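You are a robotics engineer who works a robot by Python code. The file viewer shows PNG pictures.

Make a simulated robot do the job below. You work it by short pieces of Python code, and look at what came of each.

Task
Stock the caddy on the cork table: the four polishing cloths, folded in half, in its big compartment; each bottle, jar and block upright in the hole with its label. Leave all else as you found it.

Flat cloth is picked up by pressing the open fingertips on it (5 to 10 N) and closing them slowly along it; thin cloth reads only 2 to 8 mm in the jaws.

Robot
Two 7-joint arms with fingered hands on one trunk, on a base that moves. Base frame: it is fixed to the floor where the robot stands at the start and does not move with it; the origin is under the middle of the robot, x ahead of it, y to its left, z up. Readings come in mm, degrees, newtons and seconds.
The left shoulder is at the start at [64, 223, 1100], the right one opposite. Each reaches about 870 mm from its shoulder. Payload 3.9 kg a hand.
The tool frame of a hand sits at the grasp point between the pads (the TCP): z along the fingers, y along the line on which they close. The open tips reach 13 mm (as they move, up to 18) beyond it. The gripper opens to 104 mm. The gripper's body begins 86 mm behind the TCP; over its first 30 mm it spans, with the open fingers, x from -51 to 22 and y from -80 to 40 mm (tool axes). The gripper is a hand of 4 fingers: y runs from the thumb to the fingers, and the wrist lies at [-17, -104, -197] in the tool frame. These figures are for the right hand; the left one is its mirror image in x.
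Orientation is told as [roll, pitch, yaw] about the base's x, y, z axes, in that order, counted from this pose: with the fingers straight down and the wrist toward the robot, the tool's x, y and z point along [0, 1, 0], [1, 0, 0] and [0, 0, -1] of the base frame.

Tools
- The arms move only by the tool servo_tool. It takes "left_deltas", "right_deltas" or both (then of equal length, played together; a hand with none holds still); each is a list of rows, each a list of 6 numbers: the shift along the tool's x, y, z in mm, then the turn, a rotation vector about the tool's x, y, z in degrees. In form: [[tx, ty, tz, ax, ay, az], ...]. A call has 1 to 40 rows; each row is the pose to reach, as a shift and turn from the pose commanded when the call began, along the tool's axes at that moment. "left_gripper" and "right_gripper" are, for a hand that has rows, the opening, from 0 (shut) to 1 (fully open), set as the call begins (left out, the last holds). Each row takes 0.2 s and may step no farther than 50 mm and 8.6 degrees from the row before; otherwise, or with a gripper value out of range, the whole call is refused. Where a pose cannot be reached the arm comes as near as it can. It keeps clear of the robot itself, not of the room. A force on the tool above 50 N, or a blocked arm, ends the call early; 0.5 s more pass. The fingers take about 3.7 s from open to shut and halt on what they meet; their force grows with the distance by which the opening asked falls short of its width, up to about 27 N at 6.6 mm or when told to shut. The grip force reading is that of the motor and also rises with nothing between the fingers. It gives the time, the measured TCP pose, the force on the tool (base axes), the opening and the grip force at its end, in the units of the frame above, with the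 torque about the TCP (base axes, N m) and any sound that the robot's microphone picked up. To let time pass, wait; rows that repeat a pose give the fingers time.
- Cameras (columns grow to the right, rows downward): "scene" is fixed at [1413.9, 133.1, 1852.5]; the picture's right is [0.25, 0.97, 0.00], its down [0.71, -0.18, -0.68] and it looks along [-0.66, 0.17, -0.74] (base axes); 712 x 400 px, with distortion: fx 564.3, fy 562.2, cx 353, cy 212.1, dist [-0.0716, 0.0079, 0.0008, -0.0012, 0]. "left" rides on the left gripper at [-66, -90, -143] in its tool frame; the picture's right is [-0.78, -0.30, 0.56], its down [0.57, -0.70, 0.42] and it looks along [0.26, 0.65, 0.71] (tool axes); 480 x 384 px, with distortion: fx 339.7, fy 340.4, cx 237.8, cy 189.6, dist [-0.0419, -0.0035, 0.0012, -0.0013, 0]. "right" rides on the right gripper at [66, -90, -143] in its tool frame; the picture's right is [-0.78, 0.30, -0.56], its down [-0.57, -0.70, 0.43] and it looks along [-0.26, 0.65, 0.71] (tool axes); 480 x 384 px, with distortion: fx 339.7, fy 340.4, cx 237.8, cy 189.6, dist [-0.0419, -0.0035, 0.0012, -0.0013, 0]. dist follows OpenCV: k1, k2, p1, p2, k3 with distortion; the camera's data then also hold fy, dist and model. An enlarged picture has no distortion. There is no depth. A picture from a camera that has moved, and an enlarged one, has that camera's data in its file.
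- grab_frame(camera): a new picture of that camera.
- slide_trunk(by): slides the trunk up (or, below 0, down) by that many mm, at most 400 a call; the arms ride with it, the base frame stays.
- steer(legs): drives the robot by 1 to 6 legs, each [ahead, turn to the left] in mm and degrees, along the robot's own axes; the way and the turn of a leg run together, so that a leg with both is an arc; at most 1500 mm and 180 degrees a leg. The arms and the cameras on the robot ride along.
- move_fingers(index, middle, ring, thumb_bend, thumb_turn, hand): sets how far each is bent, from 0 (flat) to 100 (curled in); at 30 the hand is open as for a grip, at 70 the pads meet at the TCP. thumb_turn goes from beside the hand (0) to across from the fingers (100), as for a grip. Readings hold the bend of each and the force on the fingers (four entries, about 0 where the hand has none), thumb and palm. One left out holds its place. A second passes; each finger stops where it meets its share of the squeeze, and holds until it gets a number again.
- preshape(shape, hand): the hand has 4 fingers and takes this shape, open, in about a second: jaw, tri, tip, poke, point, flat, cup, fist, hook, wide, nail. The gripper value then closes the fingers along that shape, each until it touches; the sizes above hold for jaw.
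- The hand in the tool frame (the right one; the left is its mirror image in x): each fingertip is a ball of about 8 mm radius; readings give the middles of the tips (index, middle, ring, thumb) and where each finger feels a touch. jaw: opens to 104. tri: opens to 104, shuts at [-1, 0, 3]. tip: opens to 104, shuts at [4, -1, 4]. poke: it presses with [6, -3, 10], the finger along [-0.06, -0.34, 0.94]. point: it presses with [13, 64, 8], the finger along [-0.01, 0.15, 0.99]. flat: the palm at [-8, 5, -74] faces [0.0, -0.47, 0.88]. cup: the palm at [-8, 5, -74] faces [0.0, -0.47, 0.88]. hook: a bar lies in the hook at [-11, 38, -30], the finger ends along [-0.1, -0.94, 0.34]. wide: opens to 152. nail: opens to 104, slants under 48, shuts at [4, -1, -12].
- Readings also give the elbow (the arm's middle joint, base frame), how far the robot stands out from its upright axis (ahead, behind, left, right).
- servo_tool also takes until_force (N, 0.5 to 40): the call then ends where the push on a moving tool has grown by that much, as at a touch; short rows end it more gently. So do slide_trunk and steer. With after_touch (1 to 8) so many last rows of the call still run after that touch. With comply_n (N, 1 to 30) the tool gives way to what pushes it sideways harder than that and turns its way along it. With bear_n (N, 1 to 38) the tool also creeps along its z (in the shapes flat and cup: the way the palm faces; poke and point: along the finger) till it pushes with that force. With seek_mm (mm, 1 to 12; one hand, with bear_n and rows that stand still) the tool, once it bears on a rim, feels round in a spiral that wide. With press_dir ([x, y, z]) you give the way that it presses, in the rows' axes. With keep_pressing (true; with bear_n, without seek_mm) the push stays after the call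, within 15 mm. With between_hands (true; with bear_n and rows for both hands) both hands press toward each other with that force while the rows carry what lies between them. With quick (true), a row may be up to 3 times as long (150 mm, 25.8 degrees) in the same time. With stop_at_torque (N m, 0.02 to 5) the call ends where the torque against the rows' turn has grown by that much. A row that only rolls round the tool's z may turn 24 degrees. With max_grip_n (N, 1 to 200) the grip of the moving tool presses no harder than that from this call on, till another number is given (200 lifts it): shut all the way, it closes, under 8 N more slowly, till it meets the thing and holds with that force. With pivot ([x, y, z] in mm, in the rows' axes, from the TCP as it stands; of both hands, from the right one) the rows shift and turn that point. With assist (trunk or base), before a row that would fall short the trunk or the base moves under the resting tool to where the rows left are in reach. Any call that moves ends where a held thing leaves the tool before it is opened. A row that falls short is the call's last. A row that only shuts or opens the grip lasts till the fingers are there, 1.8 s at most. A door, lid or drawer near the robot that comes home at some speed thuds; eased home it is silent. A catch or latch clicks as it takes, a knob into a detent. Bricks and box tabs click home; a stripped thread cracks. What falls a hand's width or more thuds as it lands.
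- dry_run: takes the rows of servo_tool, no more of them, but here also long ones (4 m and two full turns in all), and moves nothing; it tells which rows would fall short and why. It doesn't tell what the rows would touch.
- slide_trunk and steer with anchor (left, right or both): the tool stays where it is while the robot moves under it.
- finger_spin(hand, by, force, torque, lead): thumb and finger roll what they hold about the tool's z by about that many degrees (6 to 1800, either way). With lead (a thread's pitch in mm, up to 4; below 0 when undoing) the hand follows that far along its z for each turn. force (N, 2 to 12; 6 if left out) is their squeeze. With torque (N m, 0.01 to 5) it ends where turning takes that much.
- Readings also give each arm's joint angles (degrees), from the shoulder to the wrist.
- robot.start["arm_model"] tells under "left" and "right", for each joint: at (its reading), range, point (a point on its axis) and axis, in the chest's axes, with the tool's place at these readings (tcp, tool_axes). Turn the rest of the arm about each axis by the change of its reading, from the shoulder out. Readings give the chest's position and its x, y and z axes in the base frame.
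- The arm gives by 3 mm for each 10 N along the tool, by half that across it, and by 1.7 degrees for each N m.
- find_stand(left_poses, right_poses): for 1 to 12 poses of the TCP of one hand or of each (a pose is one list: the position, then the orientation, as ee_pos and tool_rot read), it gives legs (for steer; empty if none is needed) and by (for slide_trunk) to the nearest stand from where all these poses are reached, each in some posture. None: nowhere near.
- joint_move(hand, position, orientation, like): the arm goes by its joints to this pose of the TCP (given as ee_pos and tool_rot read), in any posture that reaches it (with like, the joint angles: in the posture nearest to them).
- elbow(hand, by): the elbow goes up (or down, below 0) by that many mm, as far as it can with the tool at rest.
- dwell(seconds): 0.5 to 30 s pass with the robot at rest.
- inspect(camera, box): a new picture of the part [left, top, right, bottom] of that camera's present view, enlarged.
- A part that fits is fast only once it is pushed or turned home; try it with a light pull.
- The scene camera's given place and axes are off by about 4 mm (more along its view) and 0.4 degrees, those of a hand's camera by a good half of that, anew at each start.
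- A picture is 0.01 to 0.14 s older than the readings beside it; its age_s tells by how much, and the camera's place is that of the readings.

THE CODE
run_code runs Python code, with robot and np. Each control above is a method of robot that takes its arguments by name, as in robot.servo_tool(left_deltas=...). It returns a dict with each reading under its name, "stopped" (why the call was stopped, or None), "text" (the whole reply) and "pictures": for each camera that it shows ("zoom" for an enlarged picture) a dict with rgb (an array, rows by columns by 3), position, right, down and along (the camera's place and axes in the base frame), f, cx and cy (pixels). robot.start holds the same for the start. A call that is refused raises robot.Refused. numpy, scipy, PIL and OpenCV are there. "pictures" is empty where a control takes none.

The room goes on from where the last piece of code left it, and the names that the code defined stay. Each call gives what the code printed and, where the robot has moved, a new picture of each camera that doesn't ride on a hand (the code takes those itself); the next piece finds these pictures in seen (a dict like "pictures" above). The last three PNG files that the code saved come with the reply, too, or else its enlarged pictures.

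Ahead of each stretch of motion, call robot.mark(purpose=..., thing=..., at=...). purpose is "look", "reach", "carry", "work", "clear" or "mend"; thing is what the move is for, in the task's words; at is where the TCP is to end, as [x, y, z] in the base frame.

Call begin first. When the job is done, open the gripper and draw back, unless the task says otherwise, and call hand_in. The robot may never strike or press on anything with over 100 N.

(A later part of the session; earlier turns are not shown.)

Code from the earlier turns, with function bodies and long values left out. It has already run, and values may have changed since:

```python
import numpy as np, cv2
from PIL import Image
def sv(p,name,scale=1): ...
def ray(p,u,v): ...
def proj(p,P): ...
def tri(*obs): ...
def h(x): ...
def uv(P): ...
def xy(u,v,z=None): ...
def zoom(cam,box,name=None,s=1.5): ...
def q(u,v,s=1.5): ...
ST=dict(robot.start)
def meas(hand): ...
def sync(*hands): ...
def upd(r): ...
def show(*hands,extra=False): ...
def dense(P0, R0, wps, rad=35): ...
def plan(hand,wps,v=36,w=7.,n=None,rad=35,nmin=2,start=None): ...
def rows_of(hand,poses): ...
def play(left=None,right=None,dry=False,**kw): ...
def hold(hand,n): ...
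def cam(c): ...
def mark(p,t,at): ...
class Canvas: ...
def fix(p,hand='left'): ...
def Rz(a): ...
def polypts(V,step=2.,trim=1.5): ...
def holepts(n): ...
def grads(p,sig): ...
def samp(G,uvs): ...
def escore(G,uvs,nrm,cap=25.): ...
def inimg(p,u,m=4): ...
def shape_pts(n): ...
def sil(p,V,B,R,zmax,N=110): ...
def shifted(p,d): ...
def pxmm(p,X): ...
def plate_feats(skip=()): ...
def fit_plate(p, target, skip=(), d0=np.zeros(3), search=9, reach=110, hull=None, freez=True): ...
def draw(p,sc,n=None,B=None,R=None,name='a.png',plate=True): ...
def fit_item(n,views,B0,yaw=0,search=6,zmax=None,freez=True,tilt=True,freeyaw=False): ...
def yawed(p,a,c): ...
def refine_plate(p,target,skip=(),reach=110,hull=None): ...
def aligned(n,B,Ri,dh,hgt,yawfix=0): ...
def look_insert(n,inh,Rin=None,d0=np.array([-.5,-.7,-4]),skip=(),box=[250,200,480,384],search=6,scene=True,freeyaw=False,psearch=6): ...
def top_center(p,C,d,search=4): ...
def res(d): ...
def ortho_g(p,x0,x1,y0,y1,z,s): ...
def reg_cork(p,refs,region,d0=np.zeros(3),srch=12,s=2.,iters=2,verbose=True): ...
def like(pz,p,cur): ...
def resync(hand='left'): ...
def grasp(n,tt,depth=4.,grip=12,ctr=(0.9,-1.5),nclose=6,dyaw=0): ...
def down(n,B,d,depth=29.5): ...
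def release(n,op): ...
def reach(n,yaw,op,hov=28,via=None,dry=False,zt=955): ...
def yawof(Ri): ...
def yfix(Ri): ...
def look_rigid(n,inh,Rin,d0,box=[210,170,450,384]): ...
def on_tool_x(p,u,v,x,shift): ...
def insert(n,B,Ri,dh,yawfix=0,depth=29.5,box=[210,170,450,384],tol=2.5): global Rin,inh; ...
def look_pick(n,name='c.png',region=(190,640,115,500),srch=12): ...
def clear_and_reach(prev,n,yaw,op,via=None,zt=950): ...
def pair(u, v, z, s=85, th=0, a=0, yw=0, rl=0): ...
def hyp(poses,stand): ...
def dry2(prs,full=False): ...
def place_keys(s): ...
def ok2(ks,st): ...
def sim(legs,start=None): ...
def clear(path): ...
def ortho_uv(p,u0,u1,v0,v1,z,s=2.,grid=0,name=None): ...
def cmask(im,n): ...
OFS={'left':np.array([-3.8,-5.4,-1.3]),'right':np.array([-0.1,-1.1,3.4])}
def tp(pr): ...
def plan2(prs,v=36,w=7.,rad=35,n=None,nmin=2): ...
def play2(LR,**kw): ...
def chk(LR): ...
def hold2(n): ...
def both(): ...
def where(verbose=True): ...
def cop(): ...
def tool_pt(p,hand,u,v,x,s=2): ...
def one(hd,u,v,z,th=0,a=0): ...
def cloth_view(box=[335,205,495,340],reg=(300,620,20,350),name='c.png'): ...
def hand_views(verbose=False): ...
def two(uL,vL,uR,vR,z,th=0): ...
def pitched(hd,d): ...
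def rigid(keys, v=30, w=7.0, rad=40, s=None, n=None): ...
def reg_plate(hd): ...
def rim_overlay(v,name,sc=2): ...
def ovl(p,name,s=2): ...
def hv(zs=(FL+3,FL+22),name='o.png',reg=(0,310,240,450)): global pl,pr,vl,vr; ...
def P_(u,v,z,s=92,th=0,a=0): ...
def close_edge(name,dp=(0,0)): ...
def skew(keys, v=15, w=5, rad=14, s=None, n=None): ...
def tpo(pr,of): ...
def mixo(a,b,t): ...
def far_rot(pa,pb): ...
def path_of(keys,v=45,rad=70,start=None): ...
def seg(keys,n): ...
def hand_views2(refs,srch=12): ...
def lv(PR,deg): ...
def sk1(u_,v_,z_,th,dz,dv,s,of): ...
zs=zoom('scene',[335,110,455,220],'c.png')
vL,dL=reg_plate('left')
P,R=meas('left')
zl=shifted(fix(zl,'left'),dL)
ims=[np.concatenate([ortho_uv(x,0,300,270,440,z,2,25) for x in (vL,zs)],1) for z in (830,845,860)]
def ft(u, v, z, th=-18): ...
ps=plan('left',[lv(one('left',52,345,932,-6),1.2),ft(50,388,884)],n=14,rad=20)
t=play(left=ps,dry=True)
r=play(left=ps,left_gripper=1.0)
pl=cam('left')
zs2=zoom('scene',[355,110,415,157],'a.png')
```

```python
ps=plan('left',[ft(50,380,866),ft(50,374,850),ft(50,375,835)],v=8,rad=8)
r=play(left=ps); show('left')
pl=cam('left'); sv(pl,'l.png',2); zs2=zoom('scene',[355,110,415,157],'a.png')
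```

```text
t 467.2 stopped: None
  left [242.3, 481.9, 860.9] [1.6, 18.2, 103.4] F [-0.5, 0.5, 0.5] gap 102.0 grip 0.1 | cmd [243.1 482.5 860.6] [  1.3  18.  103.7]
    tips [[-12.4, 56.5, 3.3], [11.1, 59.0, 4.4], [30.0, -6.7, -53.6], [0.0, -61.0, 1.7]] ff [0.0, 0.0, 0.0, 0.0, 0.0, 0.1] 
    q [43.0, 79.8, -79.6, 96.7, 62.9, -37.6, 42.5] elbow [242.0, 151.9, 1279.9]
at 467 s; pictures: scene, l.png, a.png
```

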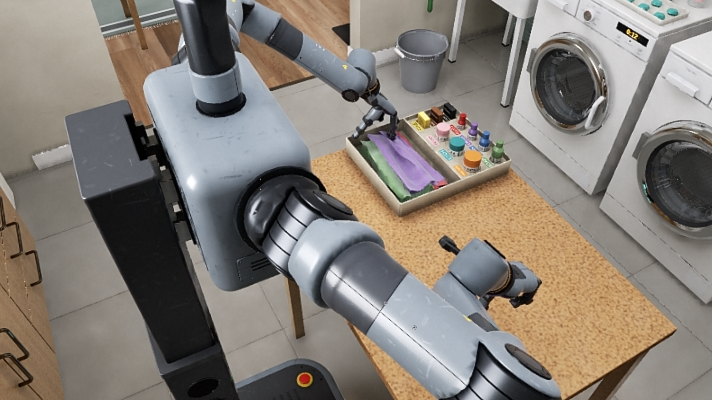

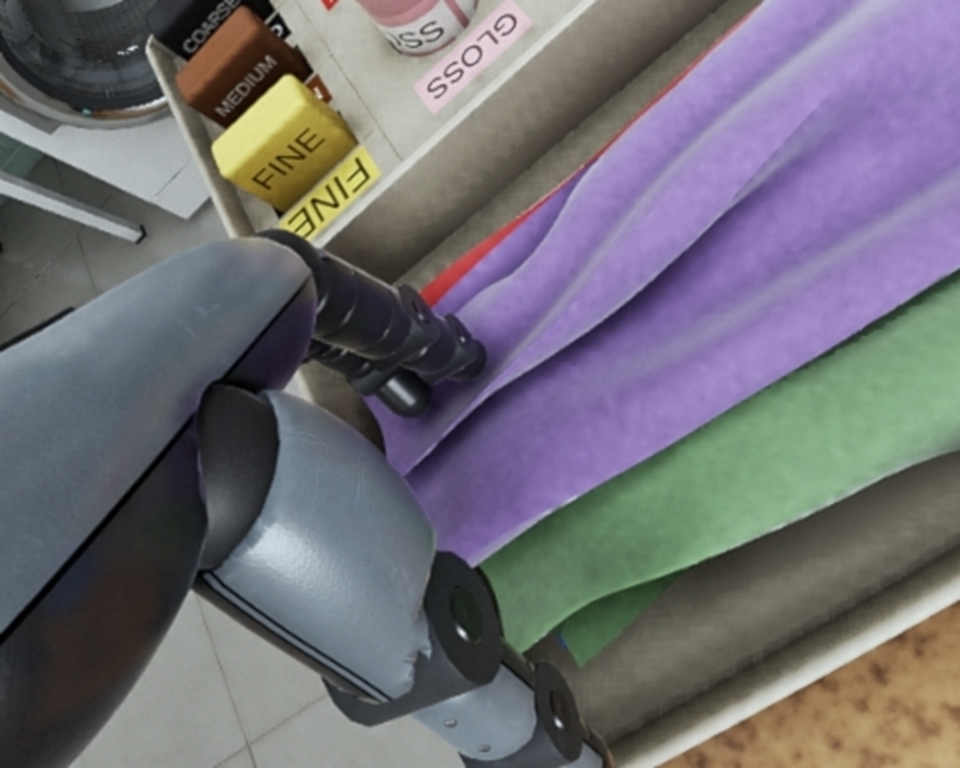

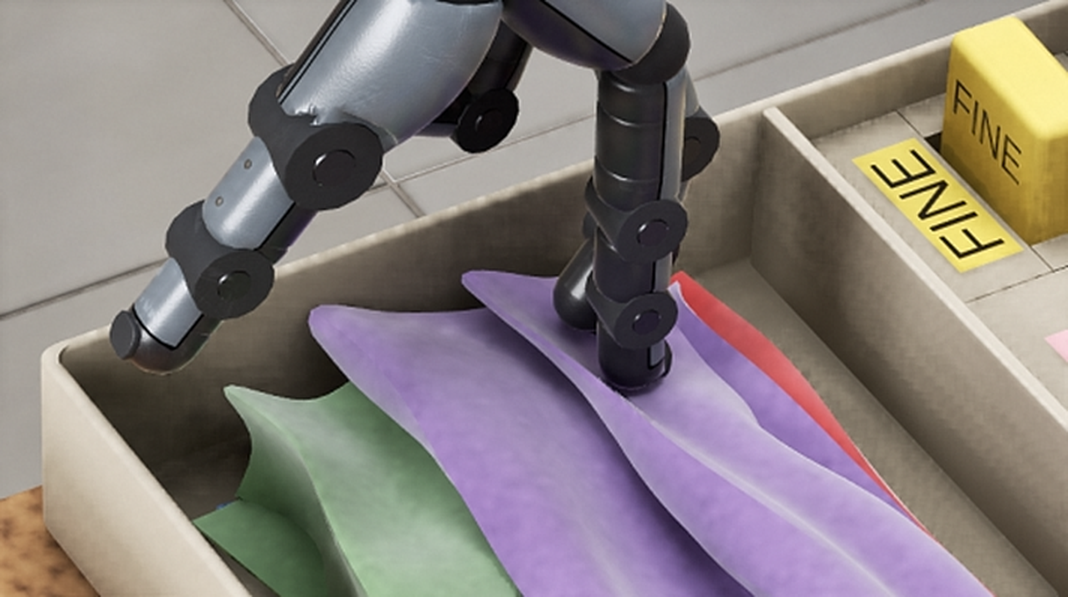

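```python
show('left'); show('right')
zoom('scene',[335,110,455,220],'a.png')
zoom('scene',[355,110,415,157],'b.png')
```

```text
t 467.2 stopped: None
  left [242.3, 481.9, 860.9] [1.6, 18.2, 103.4] F [-0.5, 0.5, 0.5] gap 102.0 grip 0.1 | cmd [243.1 482.5 860.6] [  1.3  18.  103.7]
    tips [[-12.4, 56.5, 3.3], [11.1, 59.0, 4.4], [30.0, -6.7, -53.6], [0.0, -61.0, 1.7]] ff [0.0, 0.0, 0.0, 0.0, 0.0, 0.1] 
    q [43.0, 79.8, -79.6, 96.7, 62.9, -37.6, 42.5] elbow [242.0, 151.9, 1279.9]
t 467.2 stopped: None
  right [902.7, 551.2, 954.0] [-0.3, 0.1, 103.4] F [-0.3, -0.4, -0.3] gap 83.7 grip 0.0 | cmd [902.7 550.8 954.5] [  0.    0.  103.3]
    tips [[10.5, 50.0, 4.1], [-10.4, 49.4, 3.7], [-30.1, -7.6, -53.6], [0.1, -50.0, 3.2]] ff [0.0, 0.0, 0.0, 0.1, 0.0, 0.0] 
    q [47.3, 91.8, -92.2, 136.2, 8.9, -47.7, 95.7] elbow [1215.0, 328.0, 1327.0]
at 467 s; pictures: a.png, b.png
```

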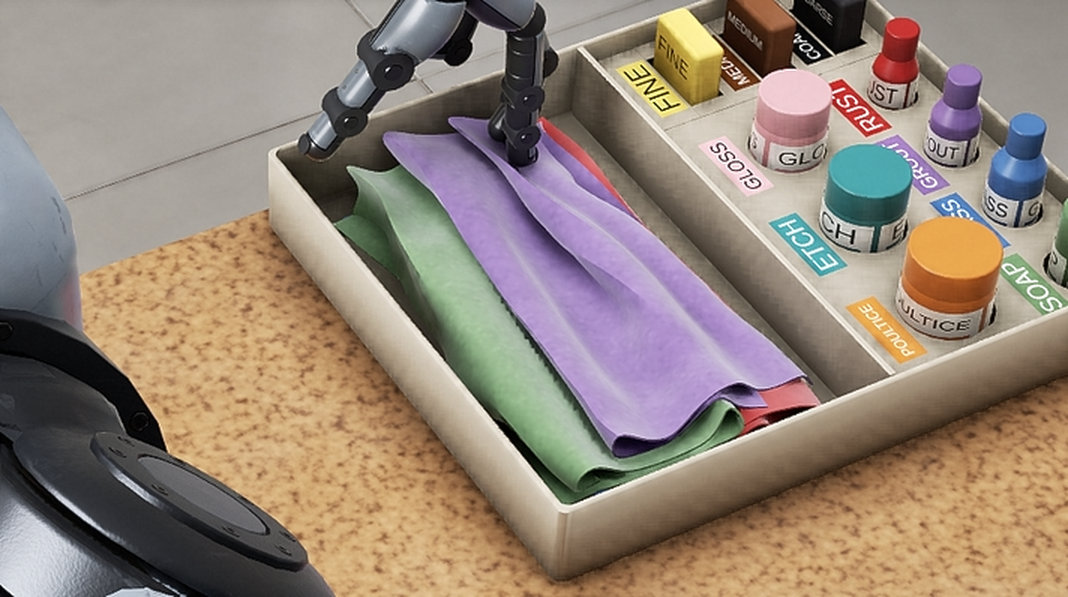

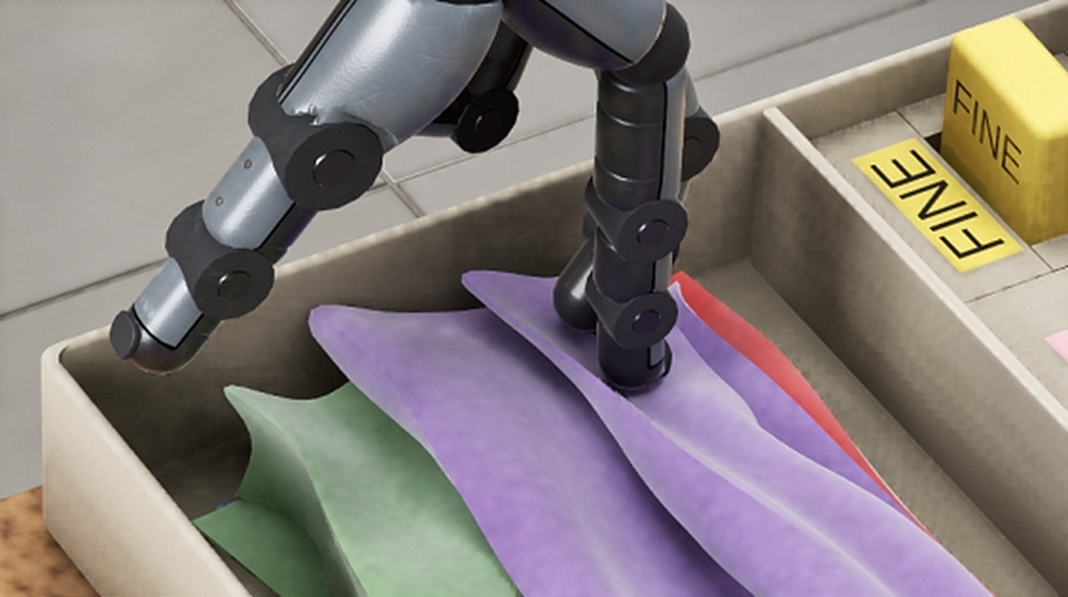

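```python
pA=ft(50,390,832)
mark('work','purple polishing cloth (smooth its top layer)',pA[0])
r=play(left=plan('left',[pA],v=5),until_force=6)
show('left')
zoom('scene',[335,110,455,220],'a.png')
zoom('scene',[355,110,415,157],'b.png')
```

```text
t 468.9 stopped: None
  left [239.5, 496.3, 858.2] [1.5, 18.1, 103.4] F [-0.3, 0.2, 0.2] gap 102.0 grip 0.0 | cmd [239.6 497.1 857.6] [  1.3  18.  103.7]
    tips [[-12.4, 56.5, 3.3], [11.1, 59.0, 4.4], [30.0, -6.7, -53.6], [0.0, -61.0, 1.7]] ff [0.0, 0.0, 0.1, 0.1, 0.0, 0.1] 
    q [44.1, 77.2, -79.4, 93.2, 64.7, -38.2, 40.3] elbow [244.8, 162.8, 1272.0]
at 469 s; pictures: scene, a.png, b.png
```

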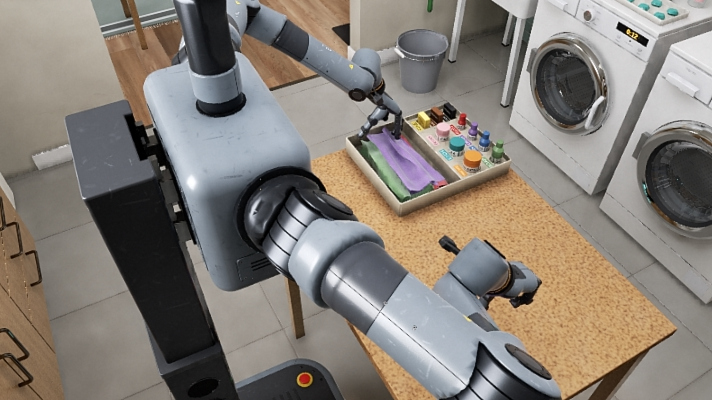

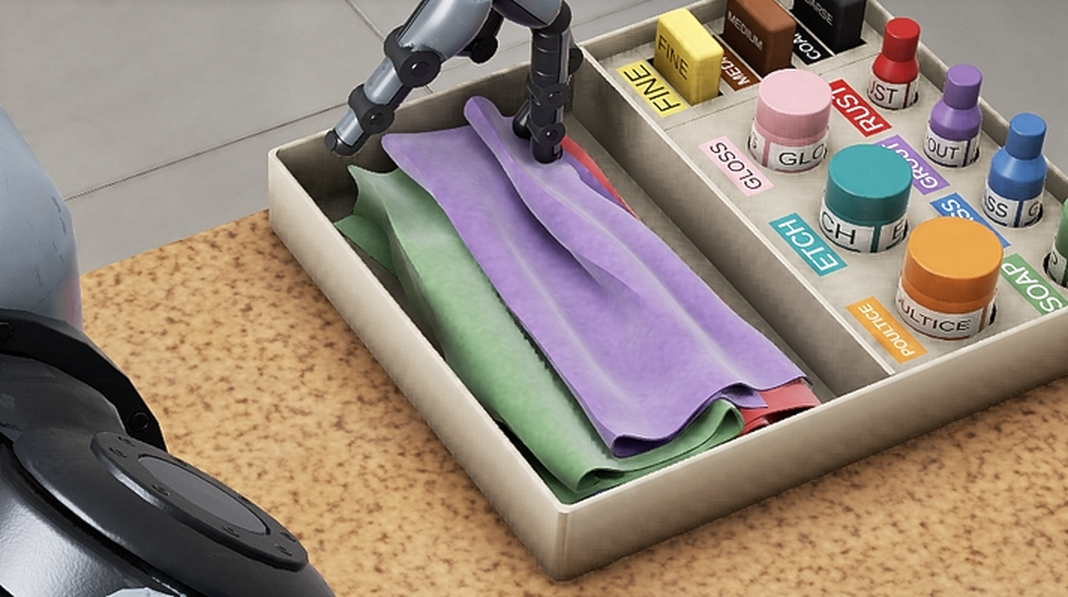

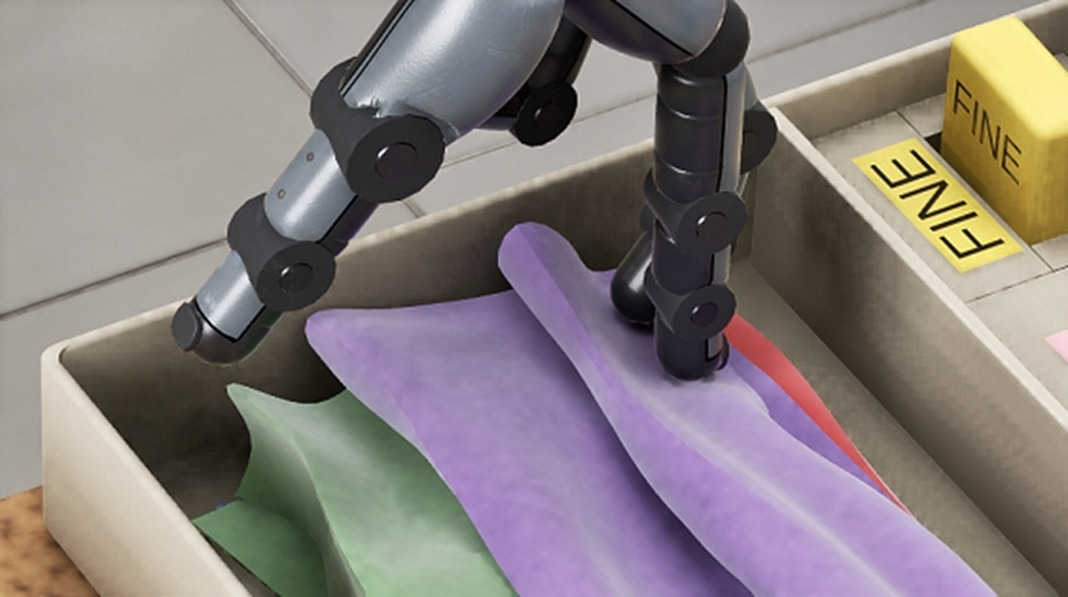

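```python
pl=robot.grab_frame(camera='left')['pictures']['left']
sv(pl,'a.png',2)
zoom('scene',[375,120,410,147],'b.png')
```

```text
at 469 s; pictures: a.png, b.png
```

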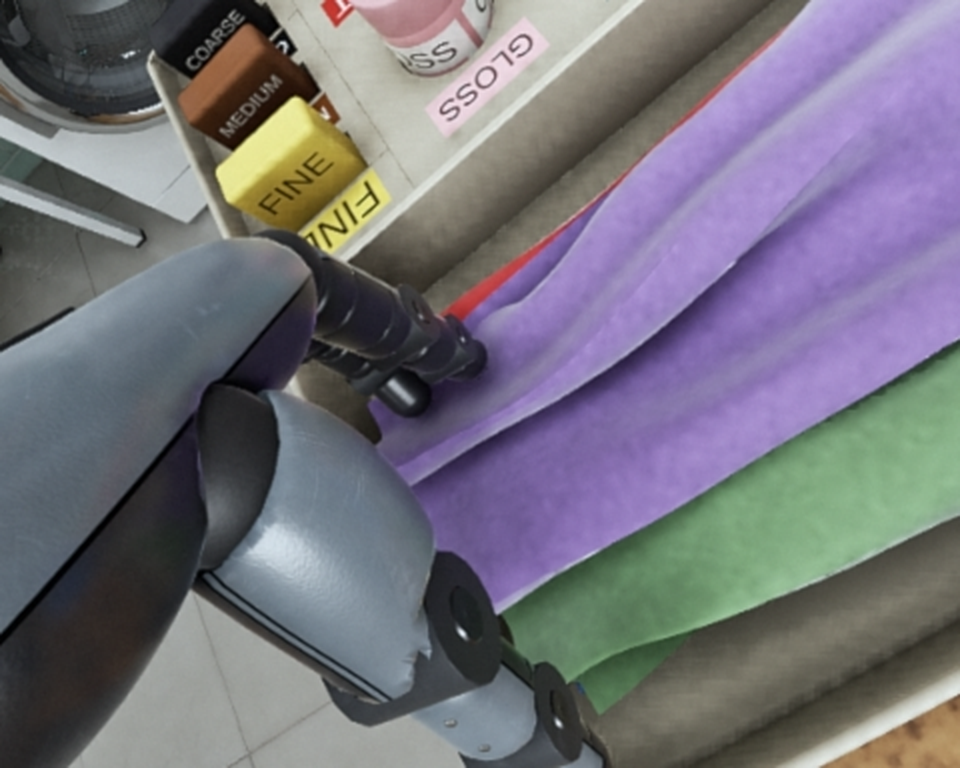

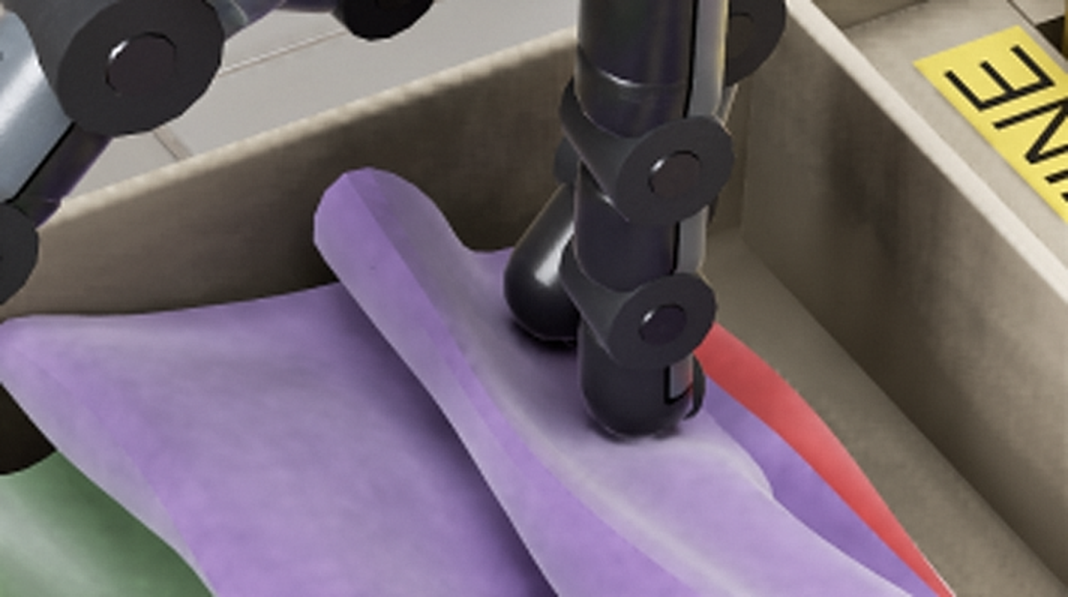

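```python
zb=zoom('scene',[375,120,410,147])
try:
    zs=fix(zb,'scene')
except Exception as e:
    print(e); zs=zb
def onu(p,x,y,u):
    o,d=ray(p,x,y); a=uv(o); b=uv(o+d); t=(u-a[0])/(b[0]-a[0]); X=o+d*t; return np.r_[uv(X)[:2],X[2]]
for nm,(x,y) in dict(crest=(355,170),near=(315,225),root=(340,285),far=(480,250),foldend=(5,320)).items():
    print(nm,[np.round(onu(zs,*q(x,y),u),0) for u in (20,28,36)])
P,R=meas('left')
for t in ST['left_fingertips']:
    X=P+R@np.array(t); print('tip',np.round(uv(X-OFS['left']),1),np.round(uv(X),1),X[2])
for nm,(x,y) in dict(itip=(640,395),mtip=(548,298)).items():
    print(nm,[np.round(onu(zs,*q(x,y),u),0) for u in (38,50,62)])
```

```text
'scene_ee_pos'
crest [array([ 20., 368., 844.]), array([ 28., 363., 851.]), array([ 36., 358., 859.])]
near [array([ 20., 362., 836.]), array([ 28., 357., 844.]), array([ 36., 353., 852.])]
root [array([ 20., 367., 825.]), array([ 28., 362., 832.]), array([ 36., 357., 840.])]
far [array([ 20., 388., 822.]), array([ 28., 383., 830.]), array([ 36., 378., 838.])]
foldend [array([ 20., 315., 838.]), array([ 28., 311., 846.]), array([ 36., 306., 853.])]
tip [ 62.4 386.8] [ 47.6 385.5] 837.2026228263564
tip [ 38.8 389. ] [ 24.1 387.7] 835.9654403648478
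tip [ 21.5 344.7] [  6.8 343.3] 911.9581648440703
tip [ 50.2 275.7] [ 35.5 274.4] 875.5359391843101
itip [array([ 38., 404., 805.]), array([ 50., 396., 816.]), array([ 62., 388., 828.])]
mtip [array([ 38., 388., 827.]), array([ 50., 381., 839.]), array([ 62., 373., 851.])]
at 469 s; pictures: 875_zoom.png
```

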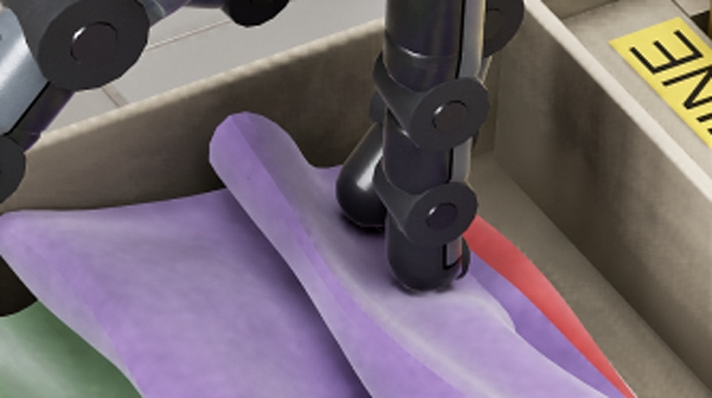

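```python
pA=ft(50,393,828); pB=ft(50,406,824)
mark('work','purple polishing cloth (smooth its top layer)',pB[0])
r=play(left=plan('left',[pA,pB],v=4,rad=3),until_force=5)
show('left')
pl=cam('left'); sv(pl,'l.png',2)
zoom('scene',[335,110,455,220],'a.png')
zoom('scene',[355,110,415,157],'b.png')
```

```text
t 470.8 stopped: None
  left [235.2, 512.7, 850.0] [1.6, 18.1, 103.4] F [-0.2, 0.5, 0.4] gap 102.0 grip 0.0 | cmd [236.  512.7 849.6] [  1.3  18.  103.7]
    tips [[-12.4, 56.5, 3.3], [11.1, 59.0, 4.4], [30.0, -6.7, -53.6], [0.0, -61.0, 1.7]] ff [0.1, 0.0, 0.0, 0.1, 0.1, 0.0] 
    q [45.1, 73.4, -79.3, 87.8, 66.7, -38.5, 37.5] elbow [251.0, 178.2, 1260.9]
at 471 s; pictures: scene, l.png, a.png, b.png
```

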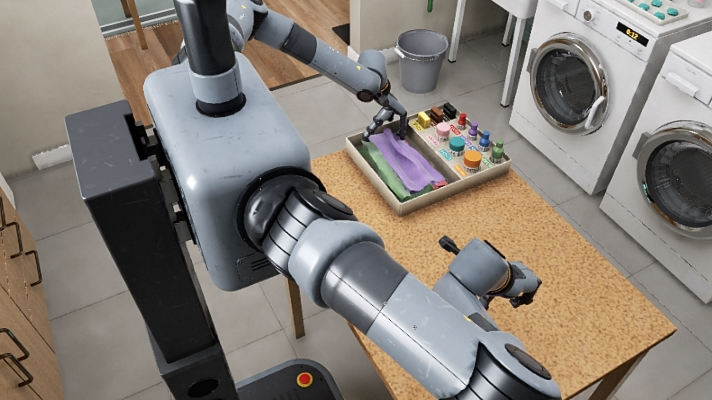

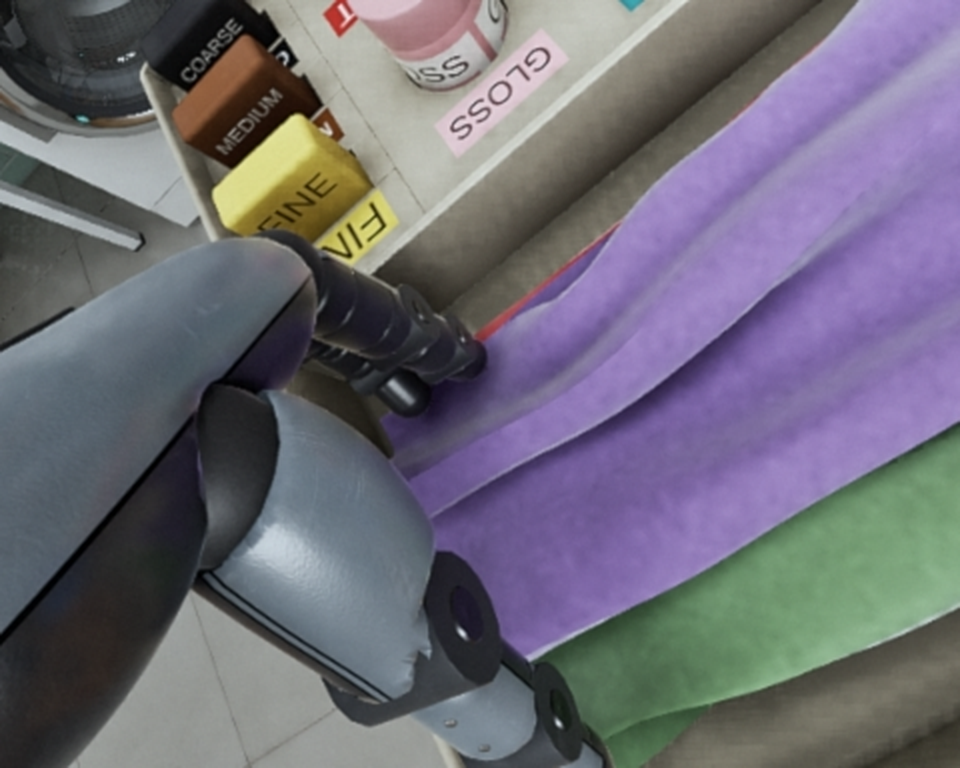

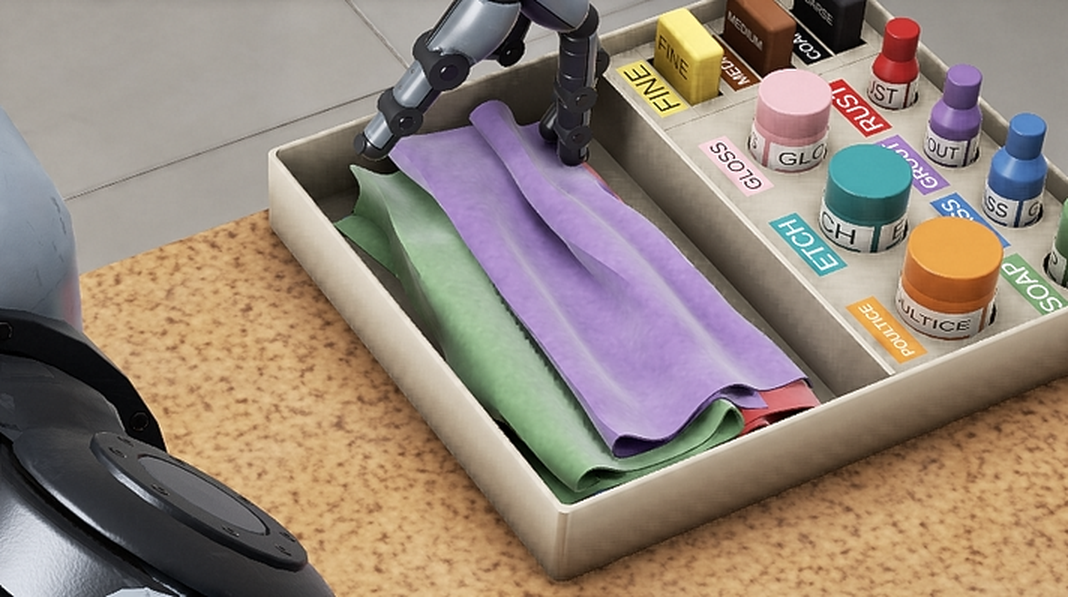

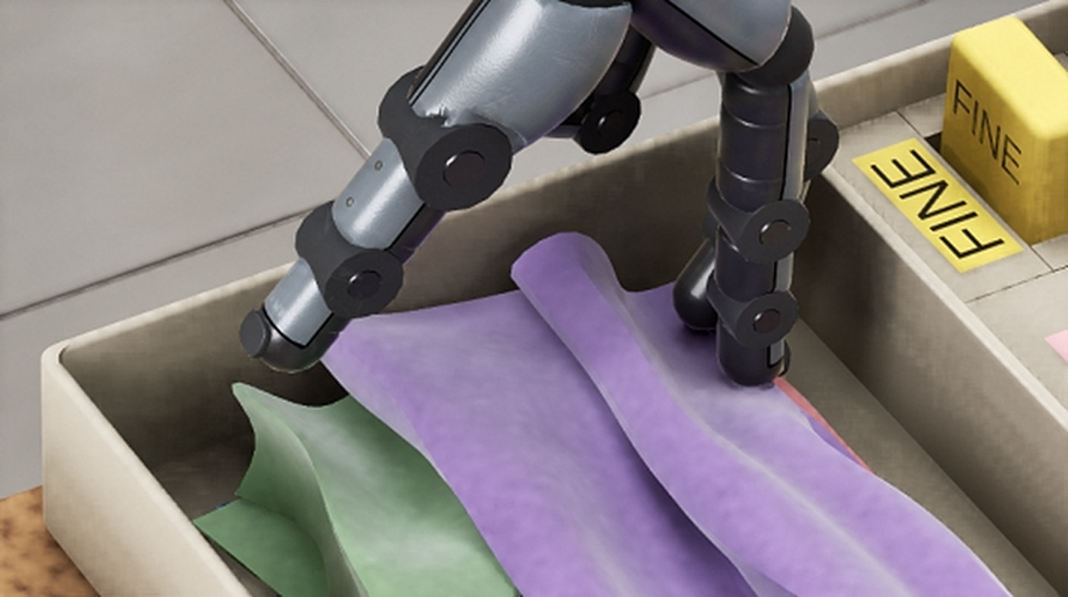

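```python
pA=ft(50,406,850); pB=ft(55,395,915)
mark('clear','purple polishing cloth',pB[0])
r=play(left=plan('left',[pA,pB],v=18,rad=15))
show('left')
pl=cam('left'); sv(pl,'l.png',2)
zoom('scene',[335,110,455,220],'a.png')
zoom('scene',[355,110,415,157],'b.png')
```

```text
t 473.2 stopped: None
  left [243.1, 503.0, 941.3] [1.4, 18.1, 103.6] F [-0.5, 0.7, 0.3] gap 102.0 grip 0.0 | cmd [243.4 503.1 940.6] [  1.3  18.  103.7]
    tips [[-12.4, 56.5, 3.3], [11.1, 59.0, 4.4], [30.0, -6.7, -53.6], [0.0, -61.0, 1.7]] ff [0.1, 0.1, 0.0, 0.0, 0.1, 0.1] 
    q [49.7, 85.5, -76.5, 102.2, 71.5, -45.5, 38.5] elbow [239.0, 147.1, 1317.0]
at 473 s; pictures: scene, l.png, a.png, b.png
```

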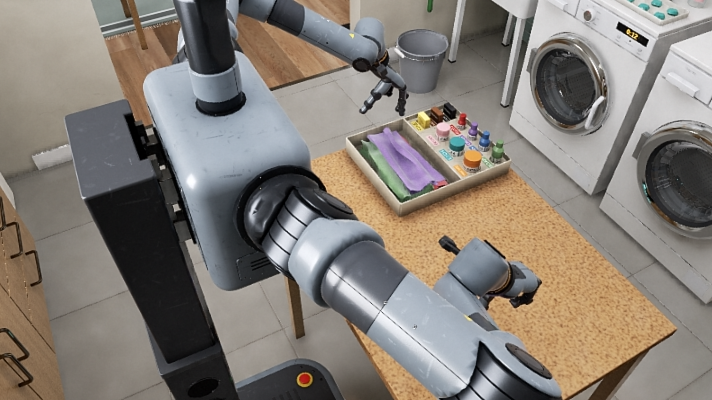

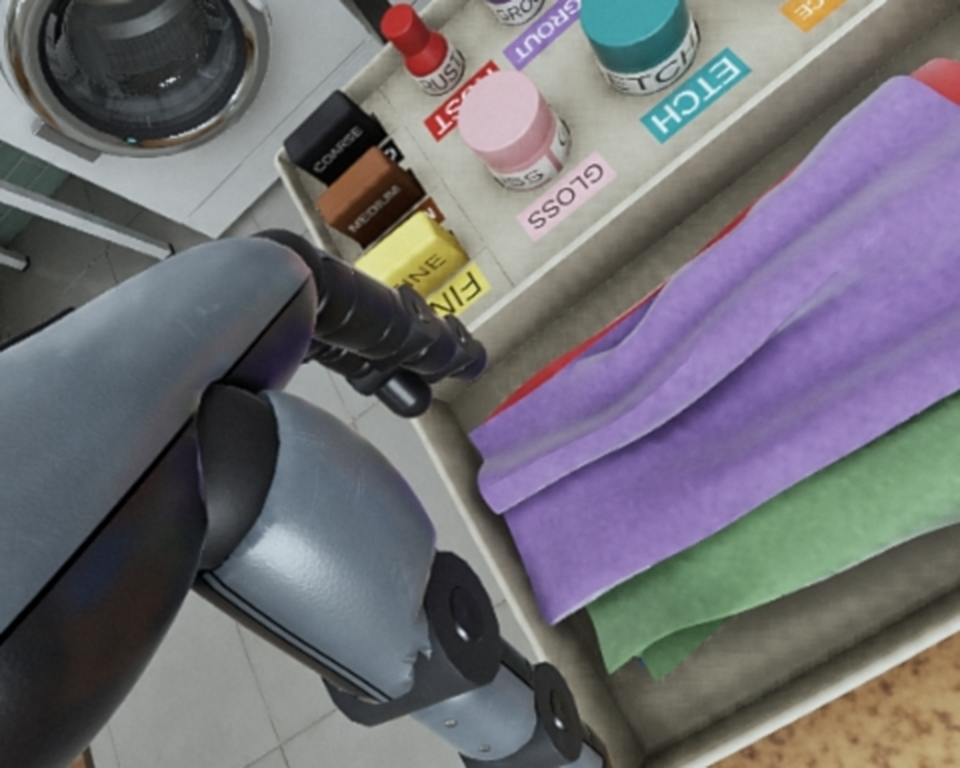

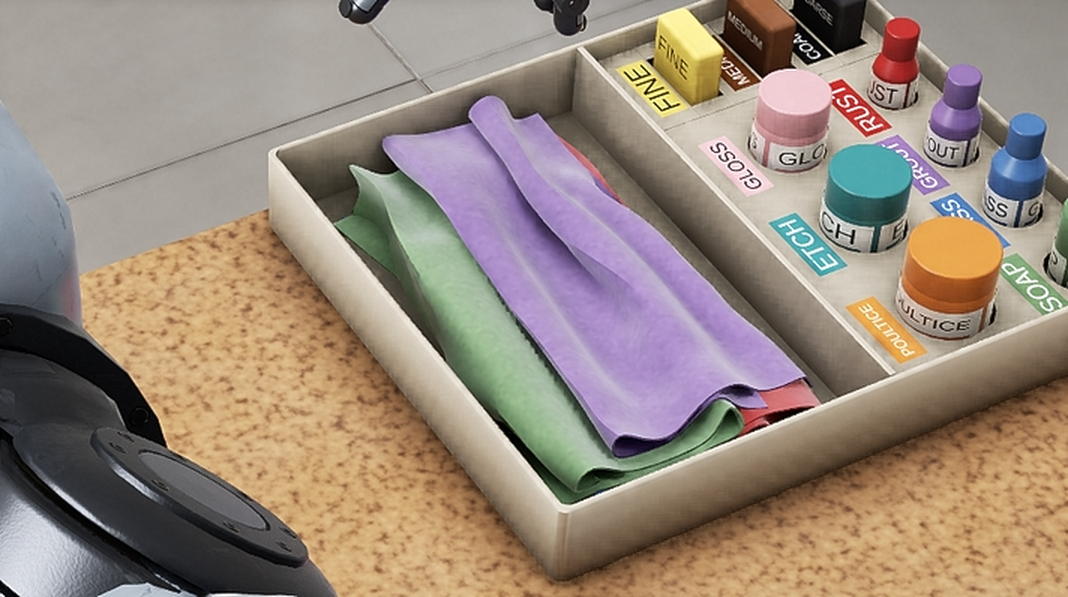

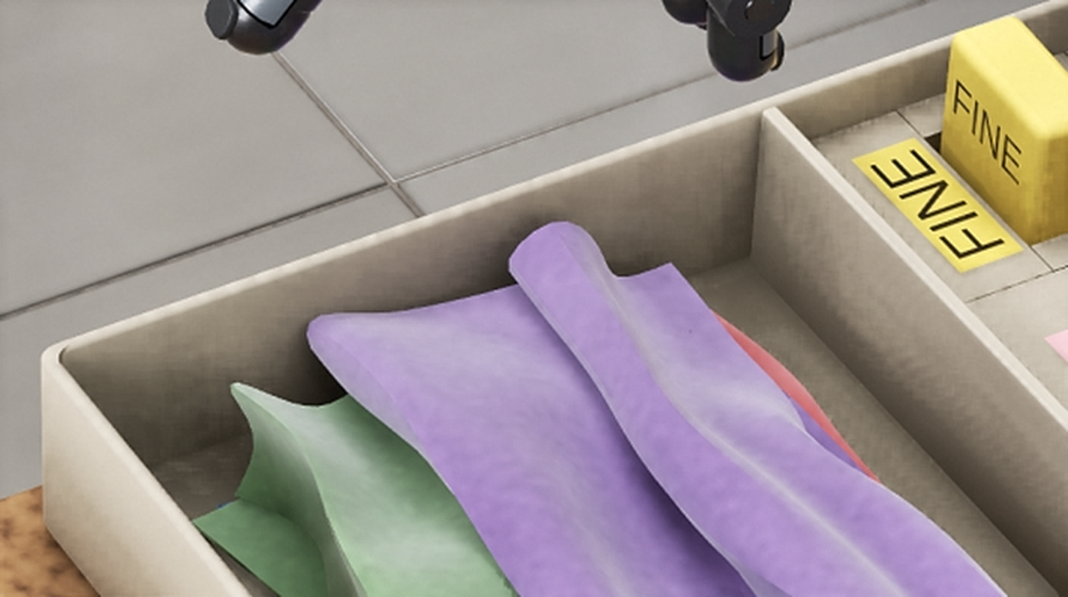

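```python
zb=zoom('scene',[355,110,415,157]); za=zoom('scene',[335,110,455,220])
pl=cam('left'); vl=shifted(fix(pl,'left'),-OFS['left'])
for nm,(a,b) in dict(corner=((672,264),(471,432)),crest=((552,224),(479,478)),near=((510,265),(497,513)),fold=((315,320),(551,622)),green=((235,384),(610,672)),greenlow=((193,521),(657,680))).items():
    X,e=tri((zb,*q(*a)),(vl,h(b[0]),h(b[1]))); print(nm,np.round(uv(X)[:2]),round(X[2]),e)
ims=[ortho_uv(v_,0,310,240,450,830,2.5,25) for v_ in (vl,za)]
Image.fromarray(np.concatenate(ims,1)).save('o.png')
zoom('scene',[395,160,450,205],'b.png')
zoom('scene',[405,98,515,180],'a.png')
```

```text
corner [ 19. 410.] 815 [0.2, 0.2]
crest [ 20. 379.] 839 [2.9, 2.9]
near [ 17. 367.] 830 [0.1, 0.1]
fold [ 16. 318.] 832 [0.1, 0.1]
green [ 28. 291.] 833 [0.2, 0.2]
greenlow [ 33. 278.] 801 [0.3, 0.3]
at 473 s; pictures: o.png, b.png, a.png
```

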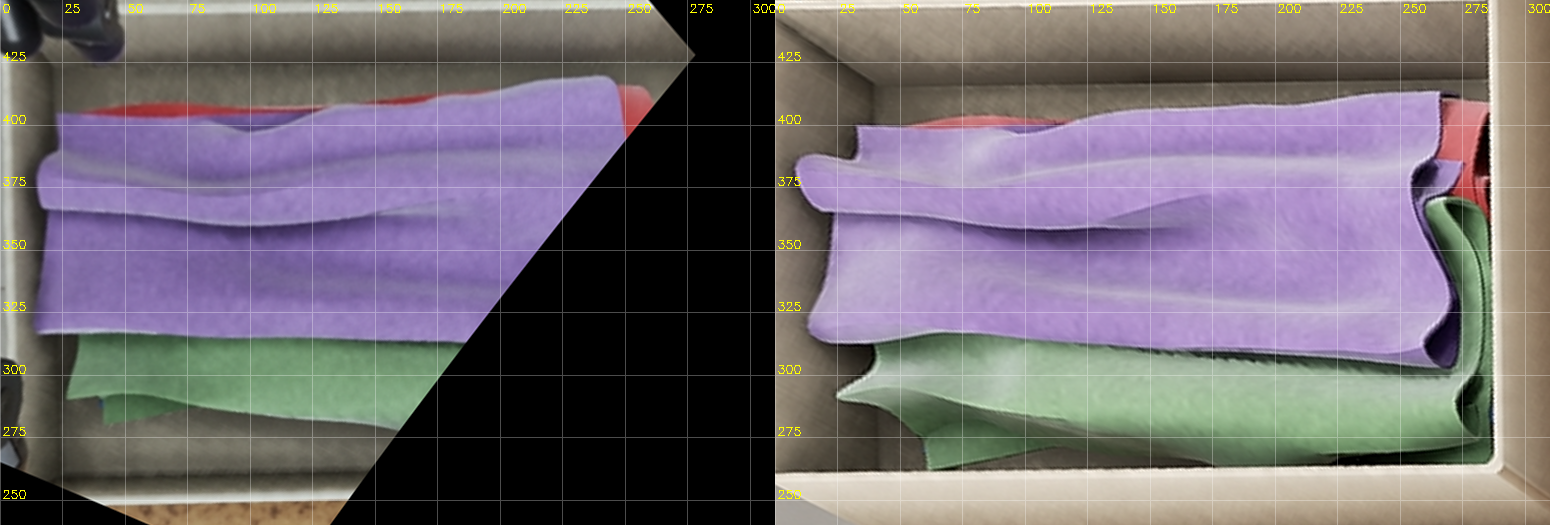

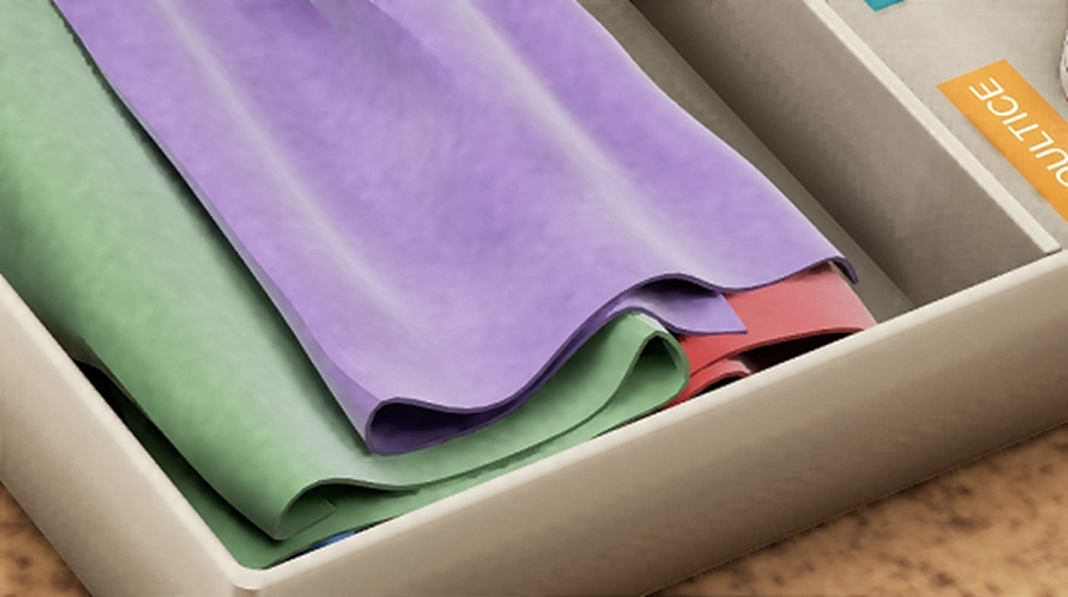

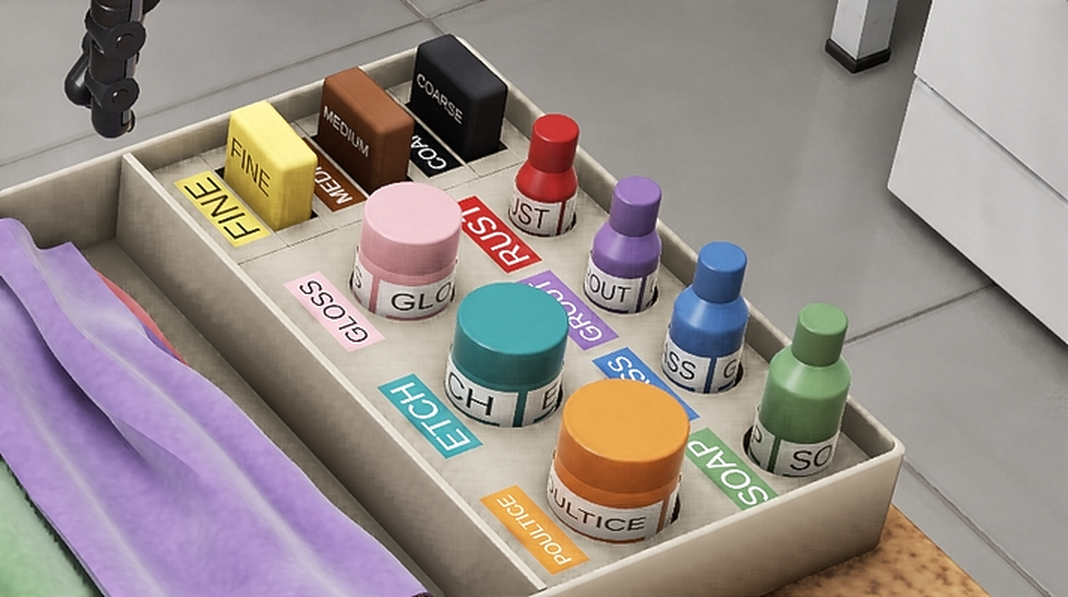

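```python
pr=cam('right'); sv(pr,'r.png',2)
print(OFS)
for nm,P in dict(a=xy(265,410,825),b=xy(265,300,830),c=xy(20,410,820),d=xy(20,300,830)).items():
    print(nm,proj(pr,P[None]),proj(pl,P[None]))
zl=zoom('left',[390,0,480,90],'l.png')
```

```text
{'left': array([-14. ,  -4.7,   4. ]), 'right': array([2.5, 4. , 4.5])}
a [[-141.7 -112.5]] [[495.1  15.9]]
b [[-236.2  -63.8]] [[623.  120.2]]
c [[106.9  96.2]] [[247.  202.4]]
d [[3907.  2446.6]] [[306.6 314.2]]
at 473 s; pictures: r.png, l.png
```

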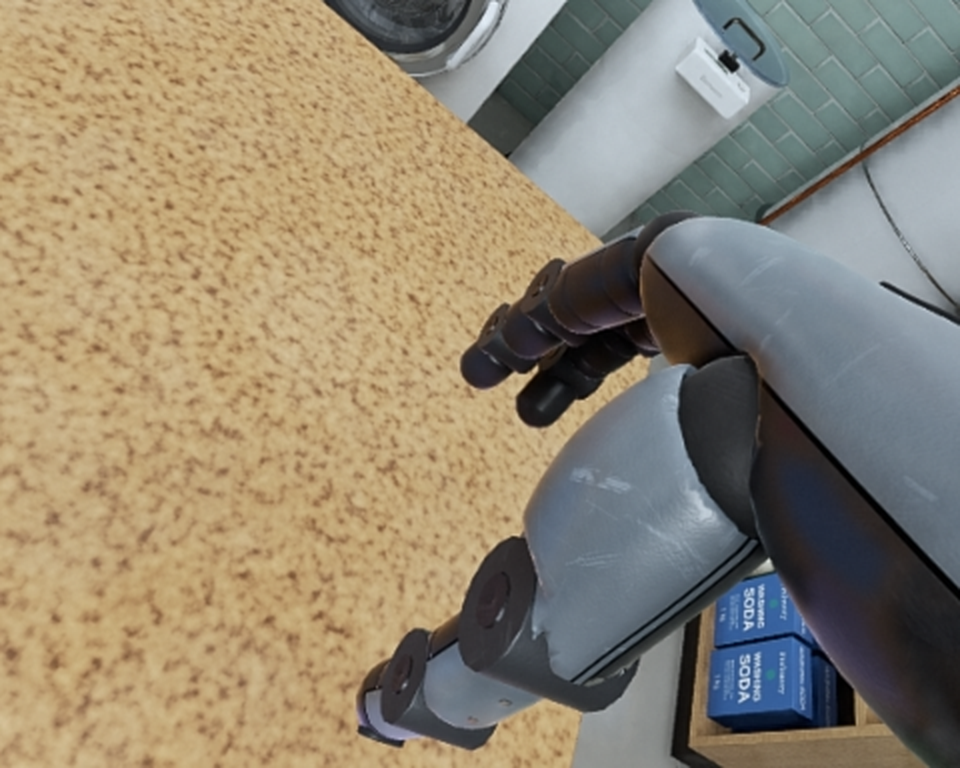

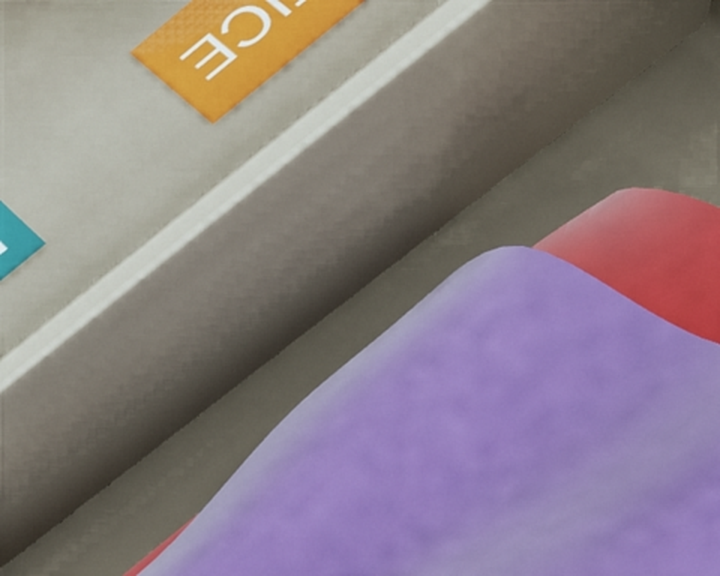

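```python
zb=zoom('scene',[395,160,450,205],'b.png')
top=[(857,283),(851,263),(838,257),(790,275),(740,289),(715,287),(680,274),(640,280),(600,308),(555,358),(520,392),(485,409),(440,406),(400,397),(375,405),(365,430)]
low=[(365,430),(372,452),(400,456),(450,441),(510,412),(545,372),(590,332),(625,310),(655,313),(680,331),(710,333),(746,331)]
for u in (255,262,269):
    T=np.array([onu(zb,*q(*a),u) for a in top]); L=np.array([onu(zb,*q(*a),u) for a in low])
    lt=np.linalg.norm(np.diff(T,axis=0),axis=1).sum(); ll=np.linalg.norm(np.diff(L,axis=0),axis=1).sum()
    print(u,'top',round(lt),'low',round(ll),'corner',T[0].round(),L[-1].round(),np.linalg.norm(T[0]-L[-1]).round(),'fold',T[-1].round(),'max z',T[:,2].max().round())
zlv=shifted(fix(zl,'left'),-OFS['left'])
X,e=tri((zb,*q(838,257)),(zlv,*q(512,246))); print(np.round(uv(X)),X[2],e)
print(T.round()); print(L.round())
```

```text
255 top 143 low 110 corner [255. 429. 806.] [255. 402. 804.] 27.0 fold [255. 311. 819.] max z 832.0
262 top 141 low 109 corner [262. 423. 815.] [262. 396. 813.] 26.0 fold [262. 306. 827.] max z 840.0
269 top 140 low 108 corner [269. 417. 823.] [269. 391. 822.] 26.0 fold [269. 301. 836.] max z 849.0
[252. 425.] 812.9056177660667 [0.0, 0.0]
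[[269. 417. 823.]
 [269. 414. 830.]
 [269. 411. 833.]
 [269. 399. 833.]
 [269. 387. 835.]
 [269. 381. 838.]
 [269. 372. 846.]
 [269. 363. 849.]
 [269. 354. 845.]
 [269. 345. 836.]
 [269. 337. 830.]
 [269. 329. 829.]
 [269. 318. 834.]
 [269. 309. 841.]
 [269. 303. 842.]
 [269. 301. 836.]]
[[269. 301. 836.]
 [269. 304. 829.]
 [269. 310. 824.]
 [269. 322. 823.]
 [269. 335. 825.]
 [269. 343. 833.]
 [269. 352. 839.]
 [269. 360. 842.]
 [269. 367. 837.]
 [269. 374. 829.]
 [269. 382. 825.]
 [269. 391. 822.]]
at 473 s; pictures: b.png
```

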